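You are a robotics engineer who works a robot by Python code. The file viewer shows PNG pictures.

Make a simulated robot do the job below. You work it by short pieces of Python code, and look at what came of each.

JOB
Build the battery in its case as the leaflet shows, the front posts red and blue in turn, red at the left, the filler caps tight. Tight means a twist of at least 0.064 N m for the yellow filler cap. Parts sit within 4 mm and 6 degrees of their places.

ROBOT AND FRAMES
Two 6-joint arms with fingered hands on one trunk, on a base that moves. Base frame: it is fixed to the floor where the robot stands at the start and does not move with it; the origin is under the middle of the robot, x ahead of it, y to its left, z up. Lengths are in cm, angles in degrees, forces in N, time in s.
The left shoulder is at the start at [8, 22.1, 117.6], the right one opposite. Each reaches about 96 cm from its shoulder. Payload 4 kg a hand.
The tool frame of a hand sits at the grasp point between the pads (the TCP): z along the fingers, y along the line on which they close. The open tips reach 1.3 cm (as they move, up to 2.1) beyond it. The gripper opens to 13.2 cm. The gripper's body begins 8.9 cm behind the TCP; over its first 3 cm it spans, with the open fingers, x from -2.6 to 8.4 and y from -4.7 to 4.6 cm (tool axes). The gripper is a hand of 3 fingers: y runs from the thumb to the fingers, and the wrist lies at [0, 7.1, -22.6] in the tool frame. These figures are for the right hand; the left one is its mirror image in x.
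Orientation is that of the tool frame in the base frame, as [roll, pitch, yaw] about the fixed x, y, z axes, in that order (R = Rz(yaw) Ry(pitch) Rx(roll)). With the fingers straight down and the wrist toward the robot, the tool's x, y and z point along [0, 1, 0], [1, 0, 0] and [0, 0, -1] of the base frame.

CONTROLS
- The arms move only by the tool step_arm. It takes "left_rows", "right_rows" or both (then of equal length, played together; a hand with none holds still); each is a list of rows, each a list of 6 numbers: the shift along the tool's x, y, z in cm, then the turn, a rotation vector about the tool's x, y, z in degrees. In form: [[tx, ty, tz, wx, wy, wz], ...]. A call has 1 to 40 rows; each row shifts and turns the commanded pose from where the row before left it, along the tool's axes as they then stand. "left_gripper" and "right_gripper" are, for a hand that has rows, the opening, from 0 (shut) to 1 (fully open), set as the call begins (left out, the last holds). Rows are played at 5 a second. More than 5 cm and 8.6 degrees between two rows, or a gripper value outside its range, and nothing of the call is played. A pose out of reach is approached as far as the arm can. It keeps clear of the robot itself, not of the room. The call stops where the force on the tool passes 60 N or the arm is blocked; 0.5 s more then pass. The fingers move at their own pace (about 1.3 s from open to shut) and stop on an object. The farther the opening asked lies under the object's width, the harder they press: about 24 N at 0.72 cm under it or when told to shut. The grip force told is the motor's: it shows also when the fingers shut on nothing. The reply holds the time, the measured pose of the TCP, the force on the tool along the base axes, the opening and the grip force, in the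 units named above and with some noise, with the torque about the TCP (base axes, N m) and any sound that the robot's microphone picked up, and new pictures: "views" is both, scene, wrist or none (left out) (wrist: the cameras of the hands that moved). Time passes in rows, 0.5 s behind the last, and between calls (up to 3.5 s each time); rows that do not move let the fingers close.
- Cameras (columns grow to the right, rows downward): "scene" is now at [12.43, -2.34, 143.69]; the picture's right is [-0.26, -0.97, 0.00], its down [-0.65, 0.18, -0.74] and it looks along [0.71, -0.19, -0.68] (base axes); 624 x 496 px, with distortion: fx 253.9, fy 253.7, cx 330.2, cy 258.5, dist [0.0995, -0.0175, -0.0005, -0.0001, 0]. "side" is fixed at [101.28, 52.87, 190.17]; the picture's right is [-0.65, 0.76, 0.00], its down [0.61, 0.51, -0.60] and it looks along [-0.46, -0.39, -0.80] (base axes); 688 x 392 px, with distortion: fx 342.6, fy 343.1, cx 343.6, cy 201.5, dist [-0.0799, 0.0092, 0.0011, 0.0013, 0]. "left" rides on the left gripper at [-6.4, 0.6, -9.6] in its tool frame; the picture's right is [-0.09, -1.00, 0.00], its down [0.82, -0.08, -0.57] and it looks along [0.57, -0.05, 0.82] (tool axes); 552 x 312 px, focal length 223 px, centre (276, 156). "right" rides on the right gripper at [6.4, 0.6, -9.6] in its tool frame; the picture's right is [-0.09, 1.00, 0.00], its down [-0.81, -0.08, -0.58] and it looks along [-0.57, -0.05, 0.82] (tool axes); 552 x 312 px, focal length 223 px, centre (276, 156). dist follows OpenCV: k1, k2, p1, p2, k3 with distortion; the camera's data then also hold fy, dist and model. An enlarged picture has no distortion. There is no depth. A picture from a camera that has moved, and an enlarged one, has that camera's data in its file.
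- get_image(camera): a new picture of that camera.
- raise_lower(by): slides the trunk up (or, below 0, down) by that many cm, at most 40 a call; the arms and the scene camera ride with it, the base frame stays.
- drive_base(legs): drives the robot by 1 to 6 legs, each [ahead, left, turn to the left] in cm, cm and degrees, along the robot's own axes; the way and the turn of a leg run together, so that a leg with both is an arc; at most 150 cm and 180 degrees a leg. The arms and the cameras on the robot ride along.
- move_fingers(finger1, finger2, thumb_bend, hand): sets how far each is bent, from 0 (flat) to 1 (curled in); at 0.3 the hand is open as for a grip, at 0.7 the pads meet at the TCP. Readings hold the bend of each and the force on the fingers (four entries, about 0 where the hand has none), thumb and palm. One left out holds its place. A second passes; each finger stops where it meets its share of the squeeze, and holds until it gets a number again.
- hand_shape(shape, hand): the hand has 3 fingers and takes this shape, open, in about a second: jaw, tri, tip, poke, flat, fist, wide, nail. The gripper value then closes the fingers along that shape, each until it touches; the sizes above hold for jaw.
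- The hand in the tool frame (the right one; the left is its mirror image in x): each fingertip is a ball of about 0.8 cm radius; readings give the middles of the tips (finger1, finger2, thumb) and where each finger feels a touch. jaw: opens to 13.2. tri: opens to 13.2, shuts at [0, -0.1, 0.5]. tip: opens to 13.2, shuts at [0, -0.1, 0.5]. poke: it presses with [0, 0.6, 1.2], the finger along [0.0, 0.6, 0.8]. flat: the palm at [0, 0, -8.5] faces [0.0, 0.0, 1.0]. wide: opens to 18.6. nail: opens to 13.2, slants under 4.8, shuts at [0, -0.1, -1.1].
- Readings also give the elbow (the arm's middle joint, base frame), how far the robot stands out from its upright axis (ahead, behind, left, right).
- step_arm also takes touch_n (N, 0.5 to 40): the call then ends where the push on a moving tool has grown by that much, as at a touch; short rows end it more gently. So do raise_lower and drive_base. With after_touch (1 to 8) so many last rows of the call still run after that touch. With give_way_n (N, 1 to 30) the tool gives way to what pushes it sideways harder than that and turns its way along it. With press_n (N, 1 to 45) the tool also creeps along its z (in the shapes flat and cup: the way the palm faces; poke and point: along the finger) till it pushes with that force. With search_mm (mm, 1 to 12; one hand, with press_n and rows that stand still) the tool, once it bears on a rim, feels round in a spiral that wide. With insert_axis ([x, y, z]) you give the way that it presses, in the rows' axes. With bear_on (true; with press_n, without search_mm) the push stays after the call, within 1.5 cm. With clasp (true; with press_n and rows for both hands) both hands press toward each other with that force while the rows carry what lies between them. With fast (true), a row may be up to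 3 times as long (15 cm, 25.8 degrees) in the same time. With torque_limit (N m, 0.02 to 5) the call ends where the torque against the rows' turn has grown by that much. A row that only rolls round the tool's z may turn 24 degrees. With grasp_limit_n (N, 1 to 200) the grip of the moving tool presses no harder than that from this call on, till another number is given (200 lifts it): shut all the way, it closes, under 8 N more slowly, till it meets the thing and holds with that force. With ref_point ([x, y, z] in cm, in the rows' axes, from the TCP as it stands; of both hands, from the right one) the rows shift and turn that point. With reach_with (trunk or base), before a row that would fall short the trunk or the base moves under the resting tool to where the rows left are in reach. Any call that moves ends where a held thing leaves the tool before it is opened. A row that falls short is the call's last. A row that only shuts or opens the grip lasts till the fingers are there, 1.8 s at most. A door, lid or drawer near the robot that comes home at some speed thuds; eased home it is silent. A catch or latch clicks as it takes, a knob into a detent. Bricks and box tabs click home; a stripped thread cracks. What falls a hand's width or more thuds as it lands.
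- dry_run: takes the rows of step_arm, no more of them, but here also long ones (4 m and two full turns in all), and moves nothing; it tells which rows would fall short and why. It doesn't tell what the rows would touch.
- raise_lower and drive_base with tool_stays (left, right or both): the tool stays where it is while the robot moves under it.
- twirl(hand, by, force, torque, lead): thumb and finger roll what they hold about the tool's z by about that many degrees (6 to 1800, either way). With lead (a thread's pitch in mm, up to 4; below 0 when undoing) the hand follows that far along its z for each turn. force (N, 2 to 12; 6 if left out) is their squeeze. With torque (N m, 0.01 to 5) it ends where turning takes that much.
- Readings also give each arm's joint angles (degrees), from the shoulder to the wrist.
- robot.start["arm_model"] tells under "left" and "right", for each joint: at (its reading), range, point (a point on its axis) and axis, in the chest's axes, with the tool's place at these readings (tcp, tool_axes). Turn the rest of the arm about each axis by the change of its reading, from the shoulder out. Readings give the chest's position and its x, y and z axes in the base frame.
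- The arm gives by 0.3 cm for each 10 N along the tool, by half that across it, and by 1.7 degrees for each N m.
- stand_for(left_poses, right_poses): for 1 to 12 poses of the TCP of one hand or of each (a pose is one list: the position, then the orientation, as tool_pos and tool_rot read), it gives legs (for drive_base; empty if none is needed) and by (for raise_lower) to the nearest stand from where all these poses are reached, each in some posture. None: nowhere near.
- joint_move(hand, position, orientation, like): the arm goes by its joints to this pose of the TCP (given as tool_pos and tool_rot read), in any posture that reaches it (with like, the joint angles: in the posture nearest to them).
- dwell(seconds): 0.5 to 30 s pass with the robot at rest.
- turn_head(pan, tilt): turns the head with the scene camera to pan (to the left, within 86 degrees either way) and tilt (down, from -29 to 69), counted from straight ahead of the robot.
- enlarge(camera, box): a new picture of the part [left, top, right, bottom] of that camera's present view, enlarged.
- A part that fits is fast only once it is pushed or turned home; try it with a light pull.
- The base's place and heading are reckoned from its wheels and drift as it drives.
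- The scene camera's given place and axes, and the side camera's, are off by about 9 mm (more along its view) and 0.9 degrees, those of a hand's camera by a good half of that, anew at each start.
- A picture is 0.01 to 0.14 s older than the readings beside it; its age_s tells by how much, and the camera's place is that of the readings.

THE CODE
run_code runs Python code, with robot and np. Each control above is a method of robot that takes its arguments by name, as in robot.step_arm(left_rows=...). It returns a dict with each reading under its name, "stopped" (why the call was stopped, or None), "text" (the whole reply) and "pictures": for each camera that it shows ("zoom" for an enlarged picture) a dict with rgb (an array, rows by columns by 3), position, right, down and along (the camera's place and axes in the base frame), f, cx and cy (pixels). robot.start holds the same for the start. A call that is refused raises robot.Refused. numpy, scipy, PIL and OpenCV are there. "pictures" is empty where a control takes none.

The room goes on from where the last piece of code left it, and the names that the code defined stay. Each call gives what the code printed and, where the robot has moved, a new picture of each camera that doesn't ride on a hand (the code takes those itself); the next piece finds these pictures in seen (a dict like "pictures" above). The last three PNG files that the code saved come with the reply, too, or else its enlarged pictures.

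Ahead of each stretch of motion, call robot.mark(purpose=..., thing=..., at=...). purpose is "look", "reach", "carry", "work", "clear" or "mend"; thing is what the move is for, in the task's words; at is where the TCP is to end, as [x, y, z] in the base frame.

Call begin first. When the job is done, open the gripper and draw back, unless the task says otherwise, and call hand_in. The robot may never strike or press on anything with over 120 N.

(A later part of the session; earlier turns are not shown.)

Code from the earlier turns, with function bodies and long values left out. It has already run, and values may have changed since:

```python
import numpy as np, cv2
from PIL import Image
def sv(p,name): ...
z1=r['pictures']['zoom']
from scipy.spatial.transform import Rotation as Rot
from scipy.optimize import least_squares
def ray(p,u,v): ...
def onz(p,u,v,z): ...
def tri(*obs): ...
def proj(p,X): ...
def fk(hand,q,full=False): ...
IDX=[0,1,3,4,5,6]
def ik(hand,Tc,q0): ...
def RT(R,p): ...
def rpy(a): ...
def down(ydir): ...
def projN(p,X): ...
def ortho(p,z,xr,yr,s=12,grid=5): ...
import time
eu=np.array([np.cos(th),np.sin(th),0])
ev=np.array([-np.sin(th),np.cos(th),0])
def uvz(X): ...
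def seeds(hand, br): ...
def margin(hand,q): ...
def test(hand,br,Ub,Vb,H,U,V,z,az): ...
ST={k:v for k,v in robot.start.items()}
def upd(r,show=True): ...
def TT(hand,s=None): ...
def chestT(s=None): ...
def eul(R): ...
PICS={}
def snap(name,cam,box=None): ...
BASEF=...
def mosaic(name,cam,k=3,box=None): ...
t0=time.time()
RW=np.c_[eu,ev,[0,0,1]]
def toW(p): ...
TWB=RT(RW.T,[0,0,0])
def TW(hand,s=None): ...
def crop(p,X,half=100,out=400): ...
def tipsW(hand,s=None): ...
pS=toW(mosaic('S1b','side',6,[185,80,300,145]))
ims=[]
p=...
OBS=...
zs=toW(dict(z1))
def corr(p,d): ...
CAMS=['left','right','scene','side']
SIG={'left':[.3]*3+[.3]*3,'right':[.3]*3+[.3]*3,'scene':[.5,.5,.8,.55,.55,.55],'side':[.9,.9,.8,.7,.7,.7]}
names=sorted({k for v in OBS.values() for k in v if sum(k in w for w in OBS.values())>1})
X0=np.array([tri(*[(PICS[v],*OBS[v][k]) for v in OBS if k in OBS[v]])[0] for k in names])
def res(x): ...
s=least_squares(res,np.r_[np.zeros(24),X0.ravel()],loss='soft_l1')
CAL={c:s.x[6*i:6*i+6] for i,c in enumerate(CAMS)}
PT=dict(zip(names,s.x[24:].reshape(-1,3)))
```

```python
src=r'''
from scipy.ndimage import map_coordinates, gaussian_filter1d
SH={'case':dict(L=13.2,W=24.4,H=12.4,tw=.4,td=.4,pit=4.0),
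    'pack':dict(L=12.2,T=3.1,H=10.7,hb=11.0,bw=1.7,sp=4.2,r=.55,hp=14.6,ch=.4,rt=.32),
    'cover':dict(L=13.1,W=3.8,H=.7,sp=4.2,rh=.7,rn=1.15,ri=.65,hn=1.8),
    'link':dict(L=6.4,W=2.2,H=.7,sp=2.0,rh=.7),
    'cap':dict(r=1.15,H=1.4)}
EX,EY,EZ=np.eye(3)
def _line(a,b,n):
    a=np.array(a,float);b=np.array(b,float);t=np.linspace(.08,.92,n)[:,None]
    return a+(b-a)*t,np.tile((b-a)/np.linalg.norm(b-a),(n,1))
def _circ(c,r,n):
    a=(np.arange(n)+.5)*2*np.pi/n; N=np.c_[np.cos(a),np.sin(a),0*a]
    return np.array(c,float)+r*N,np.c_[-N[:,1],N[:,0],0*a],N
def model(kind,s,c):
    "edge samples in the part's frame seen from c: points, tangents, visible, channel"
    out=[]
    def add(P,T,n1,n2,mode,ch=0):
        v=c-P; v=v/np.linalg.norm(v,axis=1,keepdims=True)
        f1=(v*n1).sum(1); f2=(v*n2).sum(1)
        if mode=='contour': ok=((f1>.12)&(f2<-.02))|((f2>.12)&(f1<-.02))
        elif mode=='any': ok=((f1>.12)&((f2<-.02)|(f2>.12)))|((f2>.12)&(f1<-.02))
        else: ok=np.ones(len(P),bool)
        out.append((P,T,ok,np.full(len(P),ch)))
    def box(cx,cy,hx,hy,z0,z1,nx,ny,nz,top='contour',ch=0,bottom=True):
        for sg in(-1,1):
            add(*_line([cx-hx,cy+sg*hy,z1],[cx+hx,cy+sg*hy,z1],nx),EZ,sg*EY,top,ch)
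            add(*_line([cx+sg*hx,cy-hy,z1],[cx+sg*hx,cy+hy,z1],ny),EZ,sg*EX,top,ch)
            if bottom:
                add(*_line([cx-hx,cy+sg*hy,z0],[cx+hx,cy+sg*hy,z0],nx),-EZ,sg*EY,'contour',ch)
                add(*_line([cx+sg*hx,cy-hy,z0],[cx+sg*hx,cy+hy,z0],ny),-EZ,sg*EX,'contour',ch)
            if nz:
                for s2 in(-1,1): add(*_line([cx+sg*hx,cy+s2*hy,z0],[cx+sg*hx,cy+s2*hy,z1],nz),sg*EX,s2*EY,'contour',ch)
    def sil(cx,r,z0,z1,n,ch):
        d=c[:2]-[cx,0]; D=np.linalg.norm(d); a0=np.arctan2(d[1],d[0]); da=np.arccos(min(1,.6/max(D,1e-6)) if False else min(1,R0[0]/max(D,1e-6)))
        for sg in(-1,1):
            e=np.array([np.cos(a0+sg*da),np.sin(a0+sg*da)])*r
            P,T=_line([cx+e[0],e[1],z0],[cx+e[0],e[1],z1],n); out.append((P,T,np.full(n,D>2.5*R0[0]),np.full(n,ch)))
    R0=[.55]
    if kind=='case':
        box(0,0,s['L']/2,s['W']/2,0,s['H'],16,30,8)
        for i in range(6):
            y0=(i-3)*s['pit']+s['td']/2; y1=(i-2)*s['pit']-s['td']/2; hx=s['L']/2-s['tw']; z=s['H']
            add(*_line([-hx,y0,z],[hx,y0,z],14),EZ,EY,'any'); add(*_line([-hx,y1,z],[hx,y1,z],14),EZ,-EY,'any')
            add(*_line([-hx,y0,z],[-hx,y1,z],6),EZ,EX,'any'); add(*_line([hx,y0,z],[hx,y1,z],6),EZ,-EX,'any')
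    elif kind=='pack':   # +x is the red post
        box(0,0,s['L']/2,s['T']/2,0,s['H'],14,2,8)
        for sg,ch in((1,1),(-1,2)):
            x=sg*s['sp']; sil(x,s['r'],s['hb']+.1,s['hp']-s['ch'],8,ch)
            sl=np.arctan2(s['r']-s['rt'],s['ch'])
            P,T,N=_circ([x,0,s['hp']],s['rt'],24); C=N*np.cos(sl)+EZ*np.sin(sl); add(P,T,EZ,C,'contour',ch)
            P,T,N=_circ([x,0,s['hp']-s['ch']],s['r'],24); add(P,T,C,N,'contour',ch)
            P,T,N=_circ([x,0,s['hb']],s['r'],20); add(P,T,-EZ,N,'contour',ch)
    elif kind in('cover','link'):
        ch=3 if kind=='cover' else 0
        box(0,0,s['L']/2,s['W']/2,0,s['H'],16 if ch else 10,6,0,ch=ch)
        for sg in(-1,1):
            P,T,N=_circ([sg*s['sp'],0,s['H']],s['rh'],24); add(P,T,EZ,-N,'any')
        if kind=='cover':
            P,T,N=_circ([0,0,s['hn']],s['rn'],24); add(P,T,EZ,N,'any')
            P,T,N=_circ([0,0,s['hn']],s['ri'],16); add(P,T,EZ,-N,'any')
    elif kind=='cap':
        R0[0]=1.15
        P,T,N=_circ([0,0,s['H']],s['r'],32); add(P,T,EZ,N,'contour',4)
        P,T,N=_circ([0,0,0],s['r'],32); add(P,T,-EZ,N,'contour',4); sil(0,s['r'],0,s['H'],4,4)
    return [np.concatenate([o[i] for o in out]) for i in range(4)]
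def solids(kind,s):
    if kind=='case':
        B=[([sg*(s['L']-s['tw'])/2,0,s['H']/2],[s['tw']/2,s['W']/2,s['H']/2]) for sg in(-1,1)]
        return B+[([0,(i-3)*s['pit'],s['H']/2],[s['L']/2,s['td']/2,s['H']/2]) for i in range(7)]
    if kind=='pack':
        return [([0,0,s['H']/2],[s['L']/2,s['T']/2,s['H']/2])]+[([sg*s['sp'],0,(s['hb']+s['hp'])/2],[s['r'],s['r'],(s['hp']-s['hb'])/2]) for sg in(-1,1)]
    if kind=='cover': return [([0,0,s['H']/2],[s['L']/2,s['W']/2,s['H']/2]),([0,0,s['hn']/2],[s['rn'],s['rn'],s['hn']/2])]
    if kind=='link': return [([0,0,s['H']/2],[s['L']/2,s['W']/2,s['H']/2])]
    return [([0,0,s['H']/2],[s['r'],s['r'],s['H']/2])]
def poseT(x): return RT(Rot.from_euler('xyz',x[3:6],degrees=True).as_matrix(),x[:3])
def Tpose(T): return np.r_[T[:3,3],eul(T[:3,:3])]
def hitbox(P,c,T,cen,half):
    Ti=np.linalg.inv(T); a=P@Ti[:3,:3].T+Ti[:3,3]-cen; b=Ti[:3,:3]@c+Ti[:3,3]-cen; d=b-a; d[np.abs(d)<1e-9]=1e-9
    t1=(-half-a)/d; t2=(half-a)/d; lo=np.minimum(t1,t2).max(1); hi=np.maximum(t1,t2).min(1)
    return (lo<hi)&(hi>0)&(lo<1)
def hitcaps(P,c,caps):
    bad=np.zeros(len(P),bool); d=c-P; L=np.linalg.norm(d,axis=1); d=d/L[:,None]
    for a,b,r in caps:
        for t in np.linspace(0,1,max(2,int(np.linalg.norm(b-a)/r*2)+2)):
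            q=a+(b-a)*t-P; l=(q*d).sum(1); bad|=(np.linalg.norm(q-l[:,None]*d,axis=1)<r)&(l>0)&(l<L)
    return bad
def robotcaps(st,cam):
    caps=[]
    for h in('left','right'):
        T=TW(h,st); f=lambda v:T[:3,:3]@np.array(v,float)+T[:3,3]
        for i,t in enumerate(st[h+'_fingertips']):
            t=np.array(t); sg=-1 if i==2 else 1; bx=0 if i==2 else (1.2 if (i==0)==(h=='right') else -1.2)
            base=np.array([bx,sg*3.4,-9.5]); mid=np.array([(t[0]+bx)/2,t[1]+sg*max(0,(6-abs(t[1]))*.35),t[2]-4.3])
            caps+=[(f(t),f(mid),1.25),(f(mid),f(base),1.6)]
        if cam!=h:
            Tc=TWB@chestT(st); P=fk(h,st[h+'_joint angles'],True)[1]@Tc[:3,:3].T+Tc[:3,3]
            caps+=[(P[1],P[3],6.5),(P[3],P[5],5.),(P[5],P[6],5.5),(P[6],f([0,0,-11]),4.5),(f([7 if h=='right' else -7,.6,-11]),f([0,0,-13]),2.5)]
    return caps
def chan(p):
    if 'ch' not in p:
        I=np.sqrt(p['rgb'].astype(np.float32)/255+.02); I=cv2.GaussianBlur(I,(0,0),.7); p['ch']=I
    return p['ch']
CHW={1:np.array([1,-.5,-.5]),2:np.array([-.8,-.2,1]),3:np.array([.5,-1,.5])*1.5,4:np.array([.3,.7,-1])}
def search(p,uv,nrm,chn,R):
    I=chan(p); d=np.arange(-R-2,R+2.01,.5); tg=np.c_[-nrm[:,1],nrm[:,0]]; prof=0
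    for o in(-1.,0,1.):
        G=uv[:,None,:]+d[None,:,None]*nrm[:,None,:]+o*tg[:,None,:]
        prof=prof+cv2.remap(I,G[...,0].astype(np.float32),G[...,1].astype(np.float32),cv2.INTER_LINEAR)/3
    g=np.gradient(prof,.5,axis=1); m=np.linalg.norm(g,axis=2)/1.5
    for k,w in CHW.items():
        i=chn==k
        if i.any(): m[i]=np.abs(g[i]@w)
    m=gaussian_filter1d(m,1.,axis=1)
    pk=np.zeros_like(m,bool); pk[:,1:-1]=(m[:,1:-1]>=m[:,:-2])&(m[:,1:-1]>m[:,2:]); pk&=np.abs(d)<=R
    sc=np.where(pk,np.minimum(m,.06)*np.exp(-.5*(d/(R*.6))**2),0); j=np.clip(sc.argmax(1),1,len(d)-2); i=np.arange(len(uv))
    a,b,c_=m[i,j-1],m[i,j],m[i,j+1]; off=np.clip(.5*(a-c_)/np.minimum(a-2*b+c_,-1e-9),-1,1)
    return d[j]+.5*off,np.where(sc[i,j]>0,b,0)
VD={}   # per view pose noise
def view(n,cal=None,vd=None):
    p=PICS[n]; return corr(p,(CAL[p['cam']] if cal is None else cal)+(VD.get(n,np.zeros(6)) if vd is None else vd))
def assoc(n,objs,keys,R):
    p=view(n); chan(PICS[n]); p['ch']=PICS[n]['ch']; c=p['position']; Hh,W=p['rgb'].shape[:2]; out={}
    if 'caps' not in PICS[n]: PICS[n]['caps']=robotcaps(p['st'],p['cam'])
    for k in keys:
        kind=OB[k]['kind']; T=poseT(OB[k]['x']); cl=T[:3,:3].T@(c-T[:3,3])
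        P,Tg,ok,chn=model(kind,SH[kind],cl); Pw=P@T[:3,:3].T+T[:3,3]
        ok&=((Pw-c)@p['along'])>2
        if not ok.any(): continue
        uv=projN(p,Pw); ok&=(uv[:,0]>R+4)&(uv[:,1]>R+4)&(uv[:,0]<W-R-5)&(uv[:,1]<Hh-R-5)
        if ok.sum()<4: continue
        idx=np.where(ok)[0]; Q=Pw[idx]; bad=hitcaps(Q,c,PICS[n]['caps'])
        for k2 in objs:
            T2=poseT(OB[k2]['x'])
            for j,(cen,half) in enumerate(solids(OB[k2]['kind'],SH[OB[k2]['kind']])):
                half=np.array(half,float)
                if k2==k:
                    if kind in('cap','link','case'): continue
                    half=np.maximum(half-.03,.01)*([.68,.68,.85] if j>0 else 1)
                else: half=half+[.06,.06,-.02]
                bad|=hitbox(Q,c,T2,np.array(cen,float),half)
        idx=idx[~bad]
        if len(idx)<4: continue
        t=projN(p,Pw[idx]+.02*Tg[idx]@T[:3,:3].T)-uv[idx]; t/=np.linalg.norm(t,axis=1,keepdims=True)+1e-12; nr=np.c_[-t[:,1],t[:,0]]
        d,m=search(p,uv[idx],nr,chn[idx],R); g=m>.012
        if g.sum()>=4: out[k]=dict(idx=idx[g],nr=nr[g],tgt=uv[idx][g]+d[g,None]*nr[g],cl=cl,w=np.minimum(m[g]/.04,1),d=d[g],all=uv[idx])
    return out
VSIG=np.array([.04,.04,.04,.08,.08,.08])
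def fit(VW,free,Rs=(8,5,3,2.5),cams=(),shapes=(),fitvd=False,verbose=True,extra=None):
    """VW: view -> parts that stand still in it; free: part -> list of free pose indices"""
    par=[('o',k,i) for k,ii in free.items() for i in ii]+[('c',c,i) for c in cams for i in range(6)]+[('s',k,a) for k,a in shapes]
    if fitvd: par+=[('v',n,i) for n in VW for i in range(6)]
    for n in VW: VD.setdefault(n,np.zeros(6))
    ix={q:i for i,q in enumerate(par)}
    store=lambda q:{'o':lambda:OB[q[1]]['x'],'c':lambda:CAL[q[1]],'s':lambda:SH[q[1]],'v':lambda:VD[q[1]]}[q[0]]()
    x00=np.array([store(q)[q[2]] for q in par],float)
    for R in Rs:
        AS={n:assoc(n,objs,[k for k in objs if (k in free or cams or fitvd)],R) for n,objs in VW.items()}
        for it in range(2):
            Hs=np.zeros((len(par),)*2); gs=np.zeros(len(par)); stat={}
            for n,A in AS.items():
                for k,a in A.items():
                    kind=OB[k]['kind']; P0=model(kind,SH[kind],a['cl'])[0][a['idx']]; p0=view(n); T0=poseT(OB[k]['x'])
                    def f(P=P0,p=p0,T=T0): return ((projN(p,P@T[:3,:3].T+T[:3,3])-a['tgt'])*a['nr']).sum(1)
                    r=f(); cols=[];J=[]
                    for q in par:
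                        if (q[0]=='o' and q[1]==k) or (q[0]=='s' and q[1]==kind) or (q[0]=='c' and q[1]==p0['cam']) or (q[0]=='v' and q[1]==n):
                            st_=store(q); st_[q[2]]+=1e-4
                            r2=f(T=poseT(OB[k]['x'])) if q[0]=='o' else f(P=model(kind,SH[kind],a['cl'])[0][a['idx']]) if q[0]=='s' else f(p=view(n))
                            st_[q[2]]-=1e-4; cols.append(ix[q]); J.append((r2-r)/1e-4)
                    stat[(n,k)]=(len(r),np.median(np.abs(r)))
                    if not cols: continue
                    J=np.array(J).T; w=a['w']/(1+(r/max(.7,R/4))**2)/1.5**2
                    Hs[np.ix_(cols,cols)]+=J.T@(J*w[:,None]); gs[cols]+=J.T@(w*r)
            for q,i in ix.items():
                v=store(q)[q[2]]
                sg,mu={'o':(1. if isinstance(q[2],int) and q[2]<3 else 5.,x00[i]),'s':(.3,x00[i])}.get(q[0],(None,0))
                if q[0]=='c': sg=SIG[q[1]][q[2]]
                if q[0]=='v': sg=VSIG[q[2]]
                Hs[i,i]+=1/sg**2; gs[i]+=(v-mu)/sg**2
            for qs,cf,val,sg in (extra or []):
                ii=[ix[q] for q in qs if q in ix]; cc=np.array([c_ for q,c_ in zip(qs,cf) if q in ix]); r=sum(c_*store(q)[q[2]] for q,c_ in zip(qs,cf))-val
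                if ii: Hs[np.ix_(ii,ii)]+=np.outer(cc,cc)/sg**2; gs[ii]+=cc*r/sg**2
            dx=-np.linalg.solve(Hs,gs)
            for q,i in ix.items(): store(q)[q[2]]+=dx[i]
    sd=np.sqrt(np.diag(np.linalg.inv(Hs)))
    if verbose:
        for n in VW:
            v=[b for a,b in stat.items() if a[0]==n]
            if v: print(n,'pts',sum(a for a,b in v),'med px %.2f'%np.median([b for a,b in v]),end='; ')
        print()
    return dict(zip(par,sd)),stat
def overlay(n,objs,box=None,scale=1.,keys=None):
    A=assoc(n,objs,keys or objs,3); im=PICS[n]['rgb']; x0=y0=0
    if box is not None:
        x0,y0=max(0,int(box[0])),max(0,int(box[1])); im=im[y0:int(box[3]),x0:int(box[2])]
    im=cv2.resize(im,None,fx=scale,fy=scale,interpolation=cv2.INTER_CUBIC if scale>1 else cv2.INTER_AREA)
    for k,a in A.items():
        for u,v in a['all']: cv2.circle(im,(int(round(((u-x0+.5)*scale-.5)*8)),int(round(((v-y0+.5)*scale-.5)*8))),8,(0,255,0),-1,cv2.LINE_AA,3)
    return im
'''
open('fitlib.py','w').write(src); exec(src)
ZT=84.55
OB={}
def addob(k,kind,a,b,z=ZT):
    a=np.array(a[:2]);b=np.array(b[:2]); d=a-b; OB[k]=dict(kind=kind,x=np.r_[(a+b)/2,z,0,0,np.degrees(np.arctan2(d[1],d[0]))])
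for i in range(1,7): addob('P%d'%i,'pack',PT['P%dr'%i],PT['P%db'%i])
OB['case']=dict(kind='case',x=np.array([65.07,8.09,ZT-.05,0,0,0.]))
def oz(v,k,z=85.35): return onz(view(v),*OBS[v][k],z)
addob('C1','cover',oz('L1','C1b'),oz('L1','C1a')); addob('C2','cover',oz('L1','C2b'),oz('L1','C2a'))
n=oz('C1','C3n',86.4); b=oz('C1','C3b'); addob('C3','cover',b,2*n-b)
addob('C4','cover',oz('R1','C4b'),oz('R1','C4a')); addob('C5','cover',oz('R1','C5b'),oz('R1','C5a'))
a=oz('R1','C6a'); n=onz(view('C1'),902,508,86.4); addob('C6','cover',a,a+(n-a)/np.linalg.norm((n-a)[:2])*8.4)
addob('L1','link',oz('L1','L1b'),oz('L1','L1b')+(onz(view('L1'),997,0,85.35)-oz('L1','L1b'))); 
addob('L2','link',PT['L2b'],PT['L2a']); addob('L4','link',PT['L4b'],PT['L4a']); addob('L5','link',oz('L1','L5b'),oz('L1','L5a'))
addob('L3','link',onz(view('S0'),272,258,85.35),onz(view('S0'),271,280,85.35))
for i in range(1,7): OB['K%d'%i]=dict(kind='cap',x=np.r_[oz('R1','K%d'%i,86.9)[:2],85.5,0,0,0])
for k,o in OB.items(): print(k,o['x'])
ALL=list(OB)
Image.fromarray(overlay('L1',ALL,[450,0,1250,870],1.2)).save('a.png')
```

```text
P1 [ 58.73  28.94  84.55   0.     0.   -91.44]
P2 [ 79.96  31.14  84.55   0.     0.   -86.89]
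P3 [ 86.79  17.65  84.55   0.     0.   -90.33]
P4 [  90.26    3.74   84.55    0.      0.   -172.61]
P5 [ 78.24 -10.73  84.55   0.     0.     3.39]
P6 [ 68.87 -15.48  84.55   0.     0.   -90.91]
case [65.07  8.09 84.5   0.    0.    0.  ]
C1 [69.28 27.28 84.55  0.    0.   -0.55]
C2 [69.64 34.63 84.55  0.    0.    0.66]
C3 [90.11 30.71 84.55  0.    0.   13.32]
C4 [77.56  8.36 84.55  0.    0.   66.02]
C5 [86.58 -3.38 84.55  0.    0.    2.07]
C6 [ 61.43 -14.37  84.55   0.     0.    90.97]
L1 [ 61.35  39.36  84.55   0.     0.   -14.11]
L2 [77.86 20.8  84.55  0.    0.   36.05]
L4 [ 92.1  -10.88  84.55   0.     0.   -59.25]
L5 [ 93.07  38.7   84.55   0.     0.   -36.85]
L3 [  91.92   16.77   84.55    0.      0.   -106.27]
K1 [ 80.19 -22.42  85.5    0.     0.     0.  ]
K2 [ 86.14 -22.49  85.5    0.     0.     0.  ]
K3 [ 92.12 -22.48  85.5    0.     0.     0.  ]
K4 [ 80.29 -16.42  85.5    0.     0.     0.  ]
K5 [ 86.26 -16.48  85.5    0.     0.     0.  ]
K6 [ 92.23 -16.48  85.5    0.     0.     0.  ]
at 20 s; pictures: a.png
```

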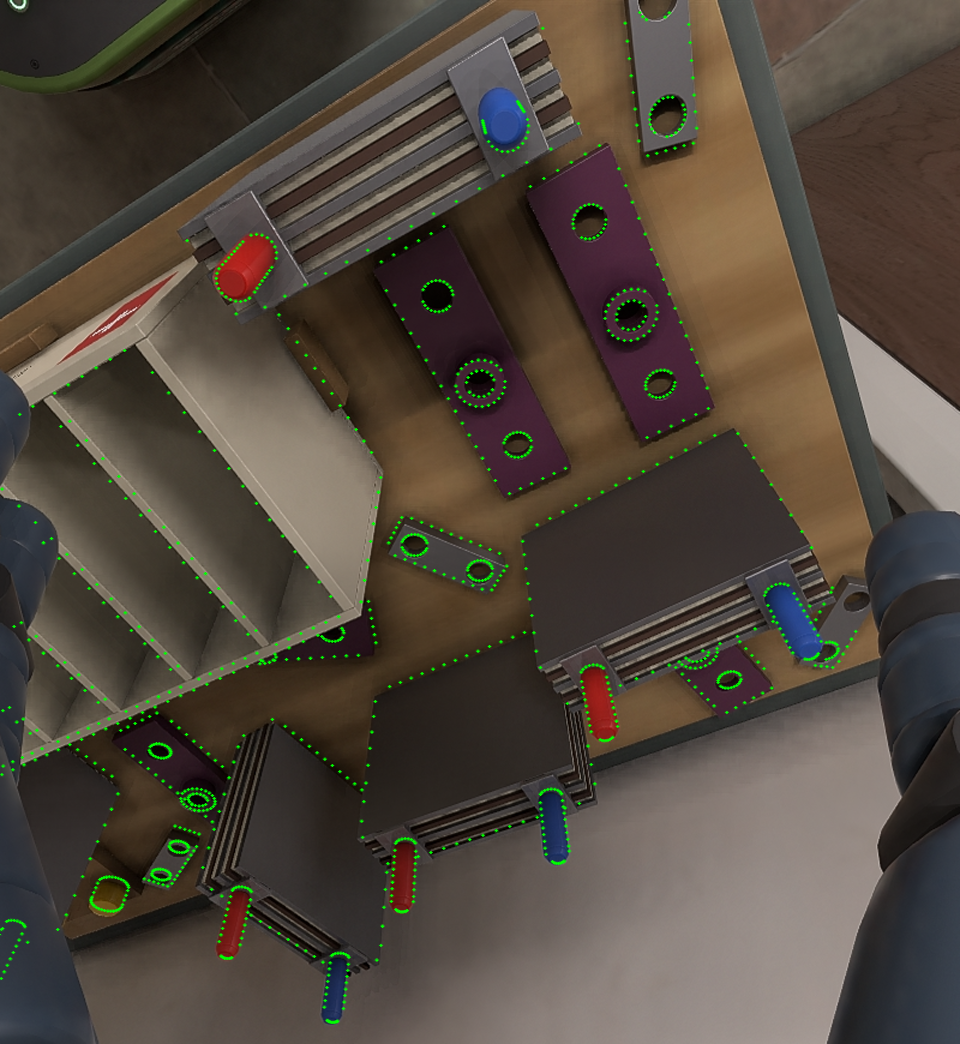

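```python
src=src.replace("mid=np.array([(t[0]+bx)/2,t[1]+sg*max(0,(6-abs(t[1]))*.35),t[2]-4.3])","mid=np.array([(t[0]+bx)/2,t[1]+sg*(5.2-abs(t[1]))*.35,t[2]-4.3])").replace("caps+=[(f(t),f(mid),1.25),(f(mid),f(base),1.6)]","caps+=[(f(t),f(mid),1.3),(f(mid),f(base),1.7)]")
lib=src.replace("SH={'case'","SH=globals().get('SH') or {'case'").replace("VD={}   #","VD=globals().get('VD',{})   #")
open('fitlib.py','w').write(lib); exec(lib)
for p in PICS.values(): p.pop('caps',None)
VW0={n:ALL for n in('L1','R1','C1','S1')}
def flat(keys,sg=.01):
    ks=[k for k in keys if k[0]!='K']; ex=[([('o',k,2),('o',ks[0],2)],[1,-1],0,sg) for k in ks[1:]]
    kk=[k for k in keys if k[0]=='K']; return ex+[([('o',k,2),('o',kk[0],2)],[1,-1],0,sg) for k in kk[1:]]
FREE={k:([0,1,2] if k[0]=='K' else [0,1,2,5]) for k in ALL}
SHP=[(k,a) for k in SH for a in SH[k] if (k,a)!=('pack','bw')]
t0=time.time()
sd,stat=fit(VW0,FREE,Rs=(8,5),cams=CAMS,extra=flat(ALL))
sd,stat=fit(VW0,FREE,Rs=(5,4,3,3),cams=CAMS,shapes=SHP,extra=flat(ALL))
print(time.time()-t0); print(CAL)
for k in SH: print(k,{a:round(float(b),3) for a,b in SH[k].items()})
for k,o in OB.items(): print(k,o['x'][[0,1,2,5]],[(n,stat[(n,k)][0],round(stat[(n,k)][1],1)) for n in VW0 if (n,k) in stat])
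Image.fromarray(overlay('R1',ALL,[480,0,1600,780],1.0)).save('a.png')
```

```text
L1 pts 1215 med px 0.54; R1 pts 1293 med px 1.10; C1 pts 1315 med px 0.56; S1 pts 1752 med px 0.64; 
L1 pts 1192 med px 0.20; R1 pts 1270 med px 0.26; C1 pts 1300 med px 0.17; S1 pts 1743 med px 0.18; 
13.137943029403687
{'left': array([ 0.12,  0.01,  0.02,  0.48, -0.02, -0.12]), 'right': array([-0.25, -0.22, -0.26,  0.14,  0.28,  0.04]), 'scene': array([-0.73,  0.1 ,  0.69, -0.29,  0.06,  0.31]), 'side': array([ 0.55,  0.83,  0.38,  0.39,  0.12, -0.69])}
case {'L': 13.382, 'W': 24.6, 'H': 12.079, 'tw': 0.482, 'td': 0.407, 'pit': 4.001}
pack {'L': 12.2, 'T': 3.336, 'H': 10.544, 'hb': 11.147, 'bw': 1.7, 'sp': 4.201, 'r': 0.587, 'hp': 14.465, 'ch': 0.397, 'rt': 0.431}
cover {'L': 13.154, 'W': 3.814, 'H': 0.704, 'sp': 4.199, 'rh': 0.707, 'rn': 1.131, 'ri': 0.702, 'hn': 1.725}
link {'L': 6.184, 'W': 2.195, 'H': 0.799, 'sp': 1.997, 'rh': 0.707}
cap {'r': 1.062, 'H': 1.425}
P1 [ 58.55  28.95  84.46 -91.21] [('L1', 74, np.float64(0.2)), ('C1', 59, np.float64(0.3)), ('S1', 91, np.float64(0.2))]
P2 [ 79.82  31.17  84.46 -86.63] [('L1', 113, np.float64(0.2)), ('R1', 8, np.float64(0.3)), ('C1', 57, np.float64(0.2)), ('S1', 91, np.float64(0.2))]
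P3 [ 86.65  17.62  84.46 -90.34] [('L1', 102, np.float64(0.2)), ('R1', 109, np.float64(0.3)), ('C1', 98, np.float64(0.2)), ('S1', 94, np.float64(0.2))]
P4 [  90.14    3.67   84.46 -172.95] [('L1', 103, np.float64(0.2)), ('R1', 109, np.float64(0.4)), ('C1', 93, np.float64(0.2)), ('S1', 99, np.float64(0.2))]
P5 [ 78.13 -10.88  84.46   3.72] [('L1', 14, np.float64(0.5)), ('R1', 106, np.float64(0.2)), ('C1', 102, np.float64(0.2)), ('S1', 104, np.float64(0.2))]
P6 [ 68.75 -15.67  84.46 -89.91] [('R1', 75, np.float64(0.2)), ('C1', 54, np.float64(0.2)), ('S1', 86, np.float64(0.1))]
case [64.91  8.08 84.46 -0.26] [('L1', 151, np.float64(0.1)), ('R1', 169, np.float64(0.2)), ('C1', 256, np.float64(0.1)), ('S1', 199, np.float64(0.2))]
C1 [69.14 27.29 84.46 -0.36] [('L1', 104, np.float64(0.2)), ('C1', 103, np.float64(0.2)), ('S1', 118, np.float64(0.1))]
C2 [69.53 34.69 84.46  0.55] [('L1', 104, np.float64(0.2)), ('S1', 117, np.float64(0.1))]
C3 [89.96 30.6  84.46 12.82] [('L1', 53, np.float64(0.3)), ('R1', 35, np.float64(0.3)), ('C1', 74, np.float64(0.2)), ('S1', 88, np.float64(0.2))]
C4 [77.35  8.25 84.46 66.2 ] [('L1', 34, np.float64(0.2)), ('R1', 121, np.float64(0.3)), ('C1', 67, np.float64(0.1)), ('S1', 123, np.float64(0.1))]
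C5 [86.38 -3.49 84.46  2.06] [('L1', 89, np.float64(0.2)), ('R1', 114, np.float64(0.2)), ('C1', 108, np.float64(0.1)), ('S1', 33, np.float64(0.1))]
C6 [ 61.13 -14.44  84.46  89.69] [('R1', 29, np.float64(0.3)), ('C1', 70, np.float64(0.2)), ('S1', 56, np.float64(0.2))]
L1 [ 61.14  39.48  84.46 -14.69] [('L1', 46, np.float64(0.2)), ('S1', 68, np.float64(0.3))]
L2 [77.69 20.81 84.46 34.67] [('L1', 76, np.float64(0.1)), ('R1', 56, np.float64(0.4)), ('C1', 39, np.float64(0.1)), ('S1', 42, np.float64(0.2))]
L4 [ 92.01 -10.97  84.46 -59.35] [('L1', 66, np.float64(0.1)), ('R1', 61, np.float64(0.2)), ('C1', 68, np.float64(0.1)), ('S1', 76, np.float64(0.2))]
L5 [ 92.88  38.64  84.46 -40.59] [('L1', 25, np.float64(0.2)), ('R1', 36, np.float64(0.5)), ('S1', 13, np.float64(1.9))]
L3 [  91.53   17.03   84.46 -104.58] [('R1', 21, np.float64(0.3)), ('S1', 74, np.float64(0.1))]
K1 [ 80.07 -22.48  85.57   0.  ] [('R1', 36, np.float64(0.3)), ('S1', 22, np.float64(0.4))]
K2 [ 86.06 -22.51  85.57   0.  ] [('R1', 37, np.float64(0.3)), ('S1', 35, np.float64(0.3))]
K3 [ 92.06 -22.54  85.57   0.  ] [('R1', 37, np.float64(0.3)), ('S1', 38, np.float64(0.2))]
K4 [ 80.09 -16.49  85.57   0.  ] [('R1', 36, np.float64(0.2)), ('C1', 15, np.float64(0.2))]
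K5 [ 86.09 -16.52  85.57   0.  ] [('R1', 37, np.float64(0.2)), ('S1', 38, np.float64(0.3))]
K6 [ 92.09 -16.54  85.57   0.  ] [('L1', 38, np.float64(0.2)), ('R1', 38, np.float64(0.2)), ('C1', 37, np.float64(0.3)), ('S1', 38, np.float64(0.4))]
at 20 s; pictures: a.png
```

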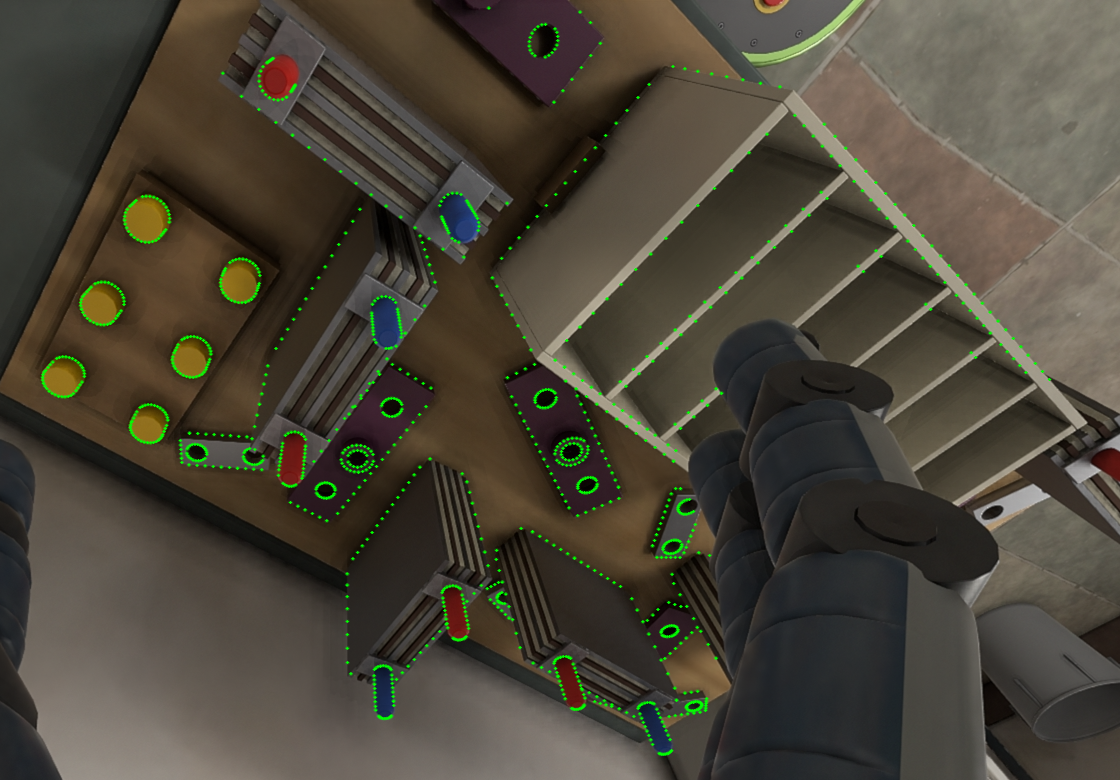

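```python
mv=r'''
def Wp(U,V,z,az,tx=0,ty=0):
    "hand pose in the shelf frame: fingers down, y along azimuth az, then tilts about tool x and y"
    return RT(down(az)@Rot.from_rotvec(np.radians([tx,ty,0])).as_matrix(),[U,V,z])
def azof(T): return np.degrees(np.arctan2(T[1,1],T[0,1]))%360
def path(T0,wps,v=3.2,w=6.5,blend=4.,acc=.34,nmin=1):
    Ts=[T0]+list(wps); X=[np.r_[T0[:3,3],0,0,0]]; R0=T0[:3,:3]
    for T in wps: X.append(np.r_[T[:3,3],np.degrees(Rot.from_matrix(T[:3,:3]@R0.T).as_rotvec())])
    X=np.array(X); bl=np.broadcast_to(blend,(max(len(wps)-1,1),)); pts=[X[0]]
    ln=lambda d:np.maximum(np.linalg.norm(d[...,:3],axis=-1)/v,np.linalg.norm(d[...,3:],axis=-1)/w)
    for i in range(1,len(X)-1):
        a,b=X[i-1]-X[i],X[i+1]-X[i]; fa=min(.5,bl[i-1]/v/max(ln(a),1e-6)); fb=min(.5,bl[i-1]/v/max(ln(b),1e-6))
        for t in np.linspace(0,1,12): pts.append(X[i]+a*fa*(1-t)**2+b*fb*t*t)
    pts.append(X[-1]); pts=np.array(pts); s=np.r_[0,np.cumsum(ln(np.diff(pts,axis=0))+1e-9)]; L=s[-1]
    n=nmin
    while True:
        sp=np.minimum(1,np.minimum(np.arange(1,n+1),np.arange(n,0,-1))*acc)
        if sp.sum()>=L-1e-6: break
        n+=1
    ss=np.cumsum(sp)/sp.sum()*L; Y=np.stack([np.interp(ss,s,pts[:,k]) for k in range(6)],1)
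    return [RT(Rot.from_rotvec(np.radians(y[3:])).as_matrix()@R0,y[:3]) for y in Y]
def torows(T0,Ts):
    rows=[]
    for T in Ts:
        D=np.linalg.inv(T0)@T; rows.append([float(a) for a in np.r_[D[:3,3],np.degrees(Rot.from_matrix(D[:3,:3]).as_rotvec())]]); T0=T
    return rows
def check(hand,Ts,dH=0,q=None,verbose=True):
    Tc=TWB@chestT(); Tc[2,3]+=dH; Ci=np.linalg.inv(Tc); q=np.array(ST[hand+'_joint angles'] if q is None else q); worst=(0,0);mm=999;ez=999;jump=0
    for i,T in enumerate(Ts):
        q1,e=ik(hand,Ci@T,q); jump=max(jump,np.abs(q1-q).max()) if i else 0; q=q1; mm=min(mm,margin(hand,q)); 
        if e>worst[0]: worst=(e,i)
        ez=min(ez,(Tc@np.r_[fk(hand,q,True)[1][3],1])[2])
    if verbose: print('  check',hand,'n',len(Ts),'err %.2f@%d'%worst,'margin %.1f'%mm,'elbow z %.0f'%ez,'step %.0f'%jump,'end',q[IDX].round(0))
    return worst[0],mm,q
def state(hand):
    T=TW(hand); z=T[:3,2]
    print(hand,'t',ST['t'],'pos',T[:3,3],'az %.2f'%azof(T),'lean',np.degrees(z[:2]),'F',RW.T@np.array(ST[hand+'_wrist_force']),'M',RW.T@np.array(ST[hand+'_moment']),'w',ST[hand+'_width'],'grip',ST[hand+'_grip_force'],'H %.2f'%ST['chest position'][2])
def extras(r):
    for l in r['text'].split('\n'):
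        k=l.split(':')[0]
        if not(k.startswith(('left_','right_','chest','head','robot x','stands','trunk')) or k=='t') and l.strip(): print('  >',l)
def go(hand,wps,grip=None,v=3.2,w=6.5,blend=4.,acc=.34,dry=False,tail=0,force=False,quiet=False,other=None,**kw):
    if not isinstance(wps,list): wps=[wps]
    T0=TW(hand); Ts=path(T0,wps,v,w,blend,acc); rows=torows(T0,Ts)+[[0.]*6]*tail
    e,mm,q=check(hand,Ts,verbose=not quiet)
    a={hand+'_rows':rows}
    if grip is not None: a[hand+'_gripper']=float(grip)
    if other:
        h2='left' if hand=='right' else 'right'; T2=TW(h2); Ts2=path(T2,other['wps'],other.get('v',v),w,other.get('blend',4.),acc,nmin=len(rows) if other.get('stretch',True) else 1)
        e=max(e,check(h2,Ts2,verbose=not quiet)[0]); r2=torows(T2,Ts2); n=max(len(rows),len(r2))
        a[hand+'_rows']=rows+[[0.]*6]*(n-len(rows)); a[h2+'_rows']=r2+[[0.]*6]*(n-len(r2))
        if other.get('grip') is not None: a[h2+'_gripper']=float(other['grip'])
    if dry: return Ts
    if e>.3 and not force: raise RuntimeError('path not reachable %.2f'%e)
    r=upd(robot.step_arm(**a,**kw)); extras(r); state(hand); return r
def still(hand,n=1,grip=None,**kw):
    a={hand+'_rows':[[0.]*6]*n}
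    if grip is not None: a[hand+'_gripper']=float(grip)
    r=upd(robot.step_arm(**a,**kw)); extras(r); state(hand); return r
def mark(purpose,thing,T):
    p=T[:3,3] if np.ndim(T)==2 else np.array(T,float)
    robot.mark(purpose=purpose,thing=thing,at=[float(a) for a in RW@p])
def shot(name,cam,X=None,k=3,pad=15):
    "mosaic of the part of the view that holds the points X"
    box=None
    if X is not None:
        p=toW(dict(robot.get_image(camera=cam)['pictures'][cam])); p=corr(p,CAL[cam]); X=np.array(X,float); X=X[(X-p['position'])@p['along']>2]; uv=projN(p,X); W,Hh=BASEF[cam][3:]
        lo=np.clip(uv.min(0)-pad,0,[W-W/k,Hh-Hh/k]); hi=np.clip(uv.max(0)+pad,0,[W,Hh]); box=[lo[0],lo[1],hi[0],hi[1]]
    VD.pop(name,None)
    return toW(mosaic(name,cam,k,box))
def corners(keys):
    out=[]
    for k in keys:
        T=poseT(OB[k]['x'])
        for cen,half in solids(OB[k]['kind'],SH[OB[k]['kind']]):
            for s in np.ndindex(2,2,2): out.append(T[:3,:3]@(np.array(cen)+(np.array(s)*2-1)*np.array(half))+T[:3,3])
    return np.array(out)
def cell(i):
    "pose of the middle of cell i (1 at the left), on the case's foot plane"
    return poseT(OB['case']['x'])@RT(np.eye(3),[0,(3.5-i)*4.,0])
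def save(im,name='a.png'): Image.fromarray(np.ascontiguousarray(im)).save(name)
'''
open('mvlib.py','w').write(mv); exec(mv)
x=OB['P1']['x']; Tpre=Wp(x[0],x[1]+.3,103,x[5]%360)
T0=TW('left'); T0[2,3]+=6.5
check('left',path(T0,[Wp(x[0],x[1]+.3,106,264),Tpre,Wp(x[0],x[1]+.3,98.8,x[5]%360)]),dH=6.5)
check('left',path(T0,[Tpre,Wp(x[0],x[1]+.3,98.8,x[5]%360)]),dH=6.5)
print(robot.dry_run(left_rows=torows(TW('left'),[Wp(x[0],x[1]+.3,103-6.5,x[5]%360)]))['text'])
```

```text
check left n 9 err 0.00@4 margin 3.3 elbow z 119 step 8 end [ -15.   -8.  107.  -40. -106.  -86.]
  check left n 9 err 0.00@8 margin 3.7 elbow z 119 step 8 end [ -15.   -8.  107.  -40. -106.  -86.]
every row is in reach
left fingertips at the last pose, as now bent (base frame): [[61.3, -0.2, 95.9], [63.5, -1.1, 95.9], [68.0, 13.2, 95.9]]
at 20 s; pictures: scene, side
```

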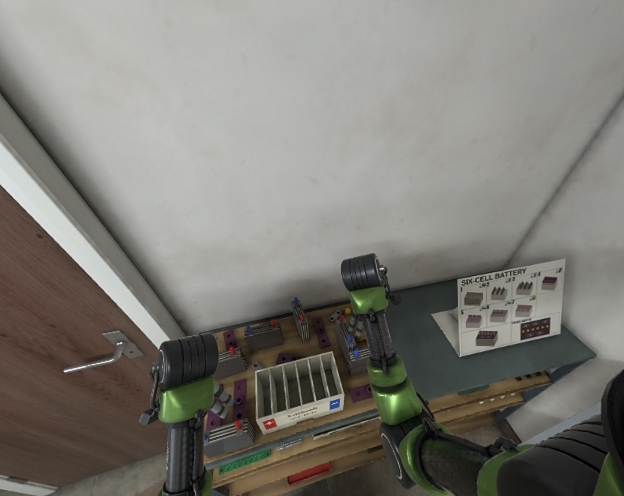

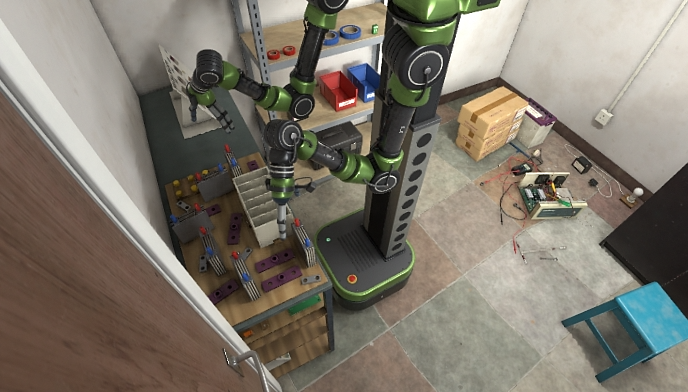

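```python
mark('reach','plate pack',Tpre)
r=upd(robot.raise_lower(by=6.5,tool_stays='both')); state('left'); state('right')
Tpre=Wp(x[0],x[1]+.3,102.5,x[5]%360)
go('left',Tpre,grip=.88); print(Tpre[:3,3],azof(Tpre),ST['left_fingertips'],ST['left_bend'])
p=shot('L2','left'); VW0['L2']=ALL
save(overlay('L2',ALL,None,.75))
```

```text
left t 21.8 pos [ 61.65  29.71 111.83] az 235.90 lean [-0.14 -0.03] F [-0.24  0.34  0.1 ] M [-0.07 -0.02  0.  ] w 13.19 grip 0.1 H 156.93
right t 21.8 pos [ 71.03 -14.97 114.99] az 130.70 lean [-0.22 -0.05] F [-0.59  0.42 -0.4 ] M [-0.01 -0.01  0.  ] w 13.2 grip 0.1 H 156.93
  check left n 8 err 0.00@3 margin 4.3 elbow z 119 step 6 end [ -15.   -7.  113.  -42. -111.  -90.]
  > left joints allow a turn about the tool's z of: [80.0, 0.0]
left t 23.7 pos [ 58.55  29.61 102.66] az 268.70 lean [-0.1 -0.2] F [-0.5  -0.09 -0.4 ] M [ 0.    0.   -0.02] w 11.58 grip 0.1 H 156.92
[ 58.55  29.25 102.5 ] 268.7883534383924 [[-1.14, 6.52, 0.48], [1.18, 6.53, 0.51], [-0.01, -6.72, 0.37]] [0.35, 0.35, 0.35]
at 24 s; pictures: scene, side, a.png
```

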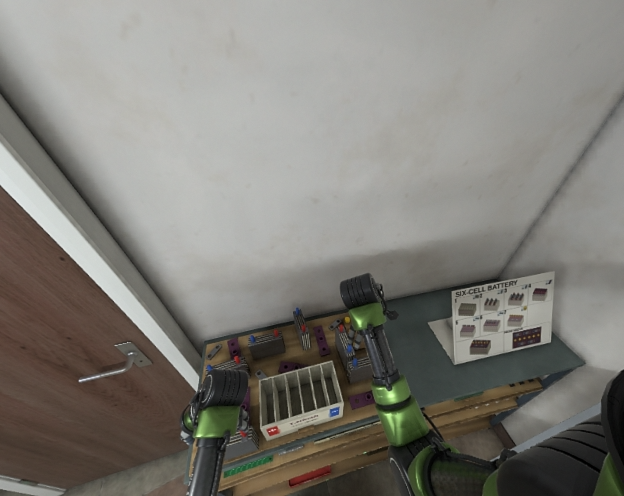

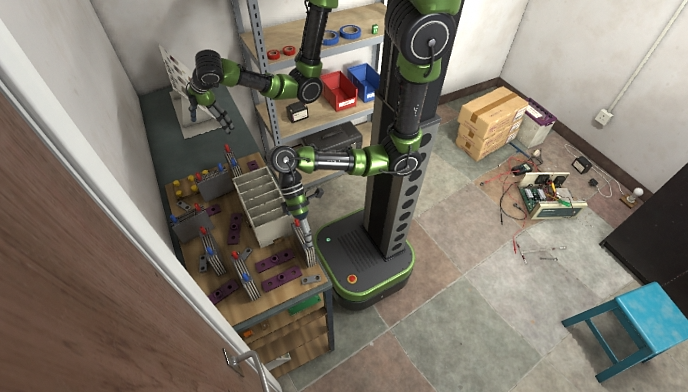

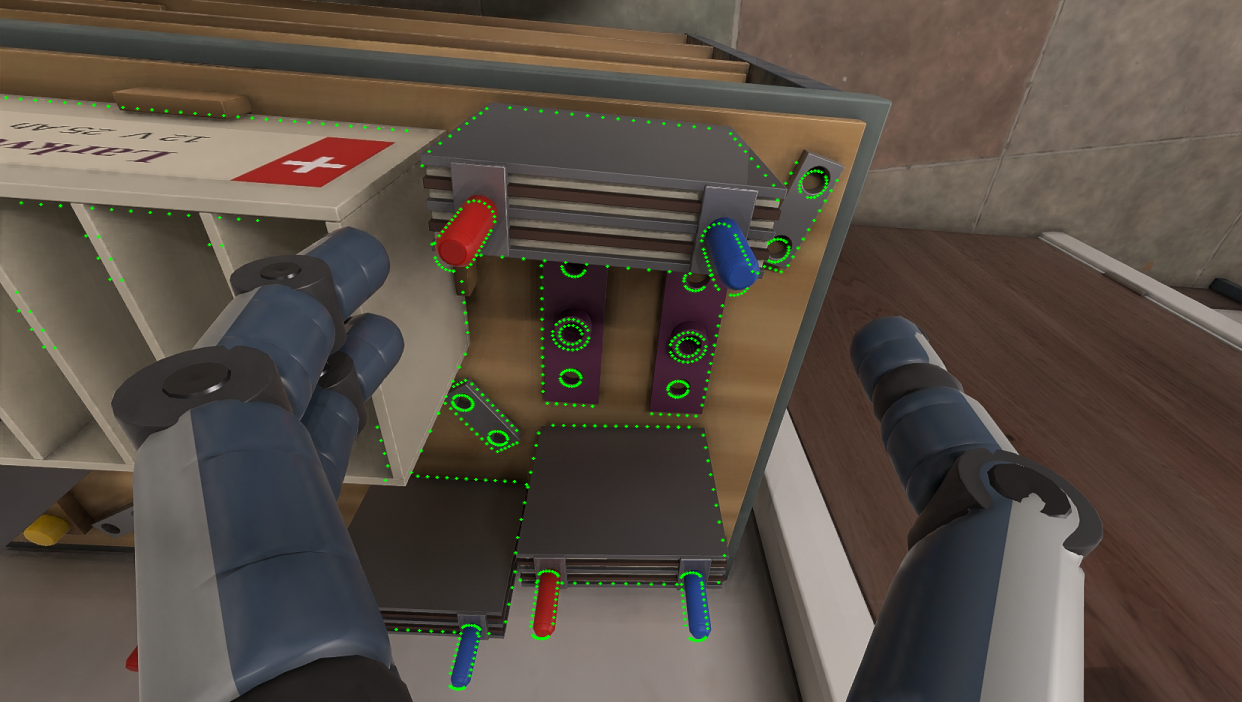

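```python
sd,stat=fit({'L2':ALL},{},Rs=(12,8,4),fitvd=True); print(VD['L2'])
sd,stat=fit(VW0,FREE,Rs=(5,4,3),cams=CAMS,shapes=SHP,fitvd=True,extra=flat(ALL))
print(CAL); print(VD); print('sd left',[round(sd[('c','left',i)],2) for i in range(6)])
for k in SH: print(k,{a:round(float(b),3) for a,b in SH[k].items()})
for k in('P1','P2','case'): print(k,OB[k]['x'][[0,1,2,5]],[round(sd[('o',k,i)],2) for i in (0,1,2,5)])
p=view('L2'); ims=[]
for i in range(3):
    im=crop(p,tipsW('left')[i],110,330); d=np.linalg.norm(tipsW('left')[i]-p['position'])
    cv2.circle(im,(165,165),int(.85/d*p['f']*165/110),(255,255,0),1); ims.append(im)
save(np.hstack(ims))
```

```text
L2 pts 638 med px 0.24; 
[-0.14  0.13  0.13 -0.07  0.03  0.11]
L1 pts 1198 med px 0.18; R1 pts 1291 med px 0.26; C1 pts 1292 med px 0.17; S1 pts 1744 med px 0.17; L2 pts 646 med px 0.18; 
{'left': array([-0.19, -0.06, -0.04,  0.43,  0.06, -0.14]), 'right': array([-0.25, -0.37, -0.39,  0.12,  0.3 , -0.04]), 'scene': array([-0.48,  0.21,  0.62, -0.27, -0.01,  0.24]), 'side': array([ 0.78,  0.57,  0.61,  0.39,  0.06, -0.76])}
{'L1': array([ 0.02, -0.02, -0.02,  0.04, -0.02, -0.06]), 'R1': array([-0.  , -0.01, -0.01,  0.01,  0.02, -0.  ]), 'C1': array([-0.  ,  0.  ,  0.  , -0.01, -0.  ,  0.01]), 'S1': array([ 0.  ,  0.  ,  0.  ,  0.01,  0.  , -0.01]), 'L2': array([-0.02,  0.02,  0.02, -0.01,  0.02,  0.05])}
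sd left [np.float64(0.09), np.float64(0.11), np.float64(0.13), np.float64(0.06), np.float64(0.1), np.float64(0.13)]
case {'L': 13.368, 'W': 24.577, 'H': 12.077, 'tw': 0.48, 'td': 0.407, 'pit': 3.998}
pack {'L': 12.177, 'T': 3.354, 'H': 10.546, 'hb': 11.146, 'bw': 1.7, 'sp': 4.198, 'r': 0.588, 'hp': 14.48, 'ch': 0.398, 'rt': 0.42}
cover {'L': 13.143, 'W': 3.808, 'H': 0.713, 'sp': 4.194, 'rh': 0.708, 'rn': 1.131, 'ri': 0.702, 'hn': 1.73}
link {'L': 6.176, 'W': 2.189, 'H': 0.808, 'sp': 1.996, 'rh': 0.709}
cap {'r': 1.061, 'H': 1.421}
P1 [ 58.32  28.78  84.51 -91.1 ] [np.float64(0.09), np.float64(0.09), np.float64(0.16), np.float64(0.16)]
P2 [ 79.57  31.03  84.51 -86.5 ] [np.float64(0.1), np.float64(0.1), np.float64(0.16), np.float64(0.18)]
case [64.7   7.93 84.51 -0.16] [np.float64(0.09), np.float64(0.09), np.float64(0.16), np.float64(0.15)]
at 24 s; pictures: a.png
```

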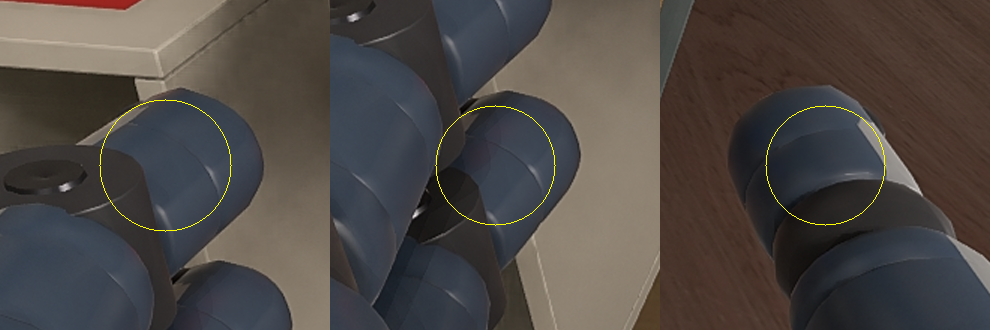

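```python
tl=tipsW('left'); trr=tipsW('right')
shot('S2','side',tl,6,8); shot('R2','right',tl,6,8); shot('S2r','side',trr,6,8); shot('C2r','scene',trr,6,8)
ims=[]
for n,tp,hf in (('S2',tl,110),('R2',tl,220),('S2r',trr,130),('C2r',trr,150)):
    p=view(n); c=tp.mean(0)+[0,0,1]; im=crop(p,c,hf,500); u0=projN(p,c)
    for t in tp:
        u=(projN(p,t)-u0)*250/hf+250; cv2.circle(im,(int(u[0]),int(u[1])),int(.85/((t-p['position'])@p['along'])*p['f']*250/hf),(255,255,0),1)
    ims.append(im)
save(np.vstack([np.hstack(ims[:2]),np.hstack(ims[2:])]))
```

```text
at 24 s; pictures: a.png
```

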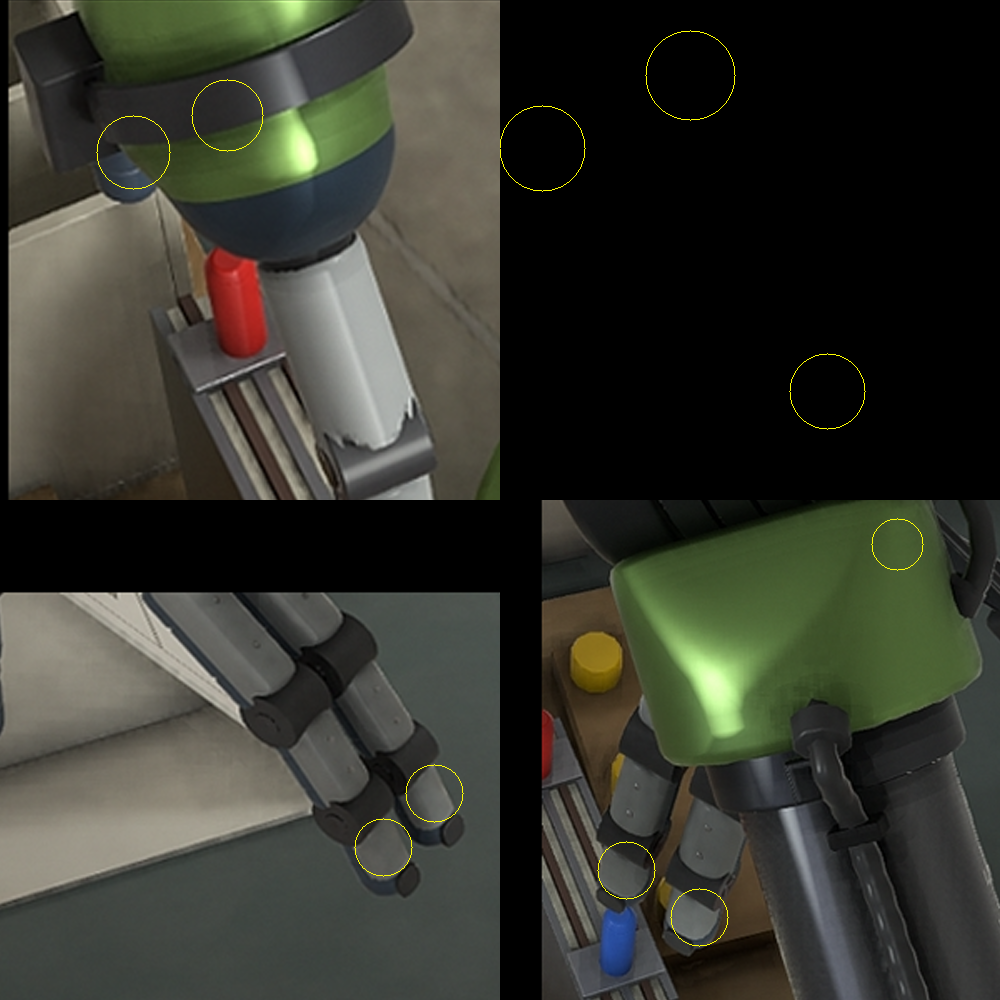

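```python
def packgrasp(k,front,dz=-.55,off=.34):
    "y points to the post that is to be at the front"
    x=OB[k]['x']; az=(x[5]+(0 if front=='r' else 180))%360; T=Wp(x[0],x[1],x[2]+SH['pack']['hp']+dz,az)
    T[:3,3]-=off*T[:3,1]; return T
Tg=packgrasp('P1','r'); print(Tg[:3,3],azof(Tg))
mark('reach','plate pack',Tg)
go('left',Tg,v=2)
shot('L3','left',corners(['P1','C1','C2'])); save(overlay('L3',ALL,None,.8))
```

```text
[58.32 29.11 98.44] 268.9013506231429
  check left n 5 err 0.00@2 margin 5.0 elbow z 119 step 2 end [ -16.   -8.  107.  -40. -106.  -85.]
  > left joints allow a turn about the tool's z of: [80.0, -10.0]
left t 25.3 pos [58.24 28.86 98.37] az 268.70 lean [-0.1 -0.2] F [-0.8   0.12  0.4 ] M [ 0.   -0.01  0.01] w 11.58 grip 0.1 H 156.92
at 25 s; pictures: scene, side, a.png
```

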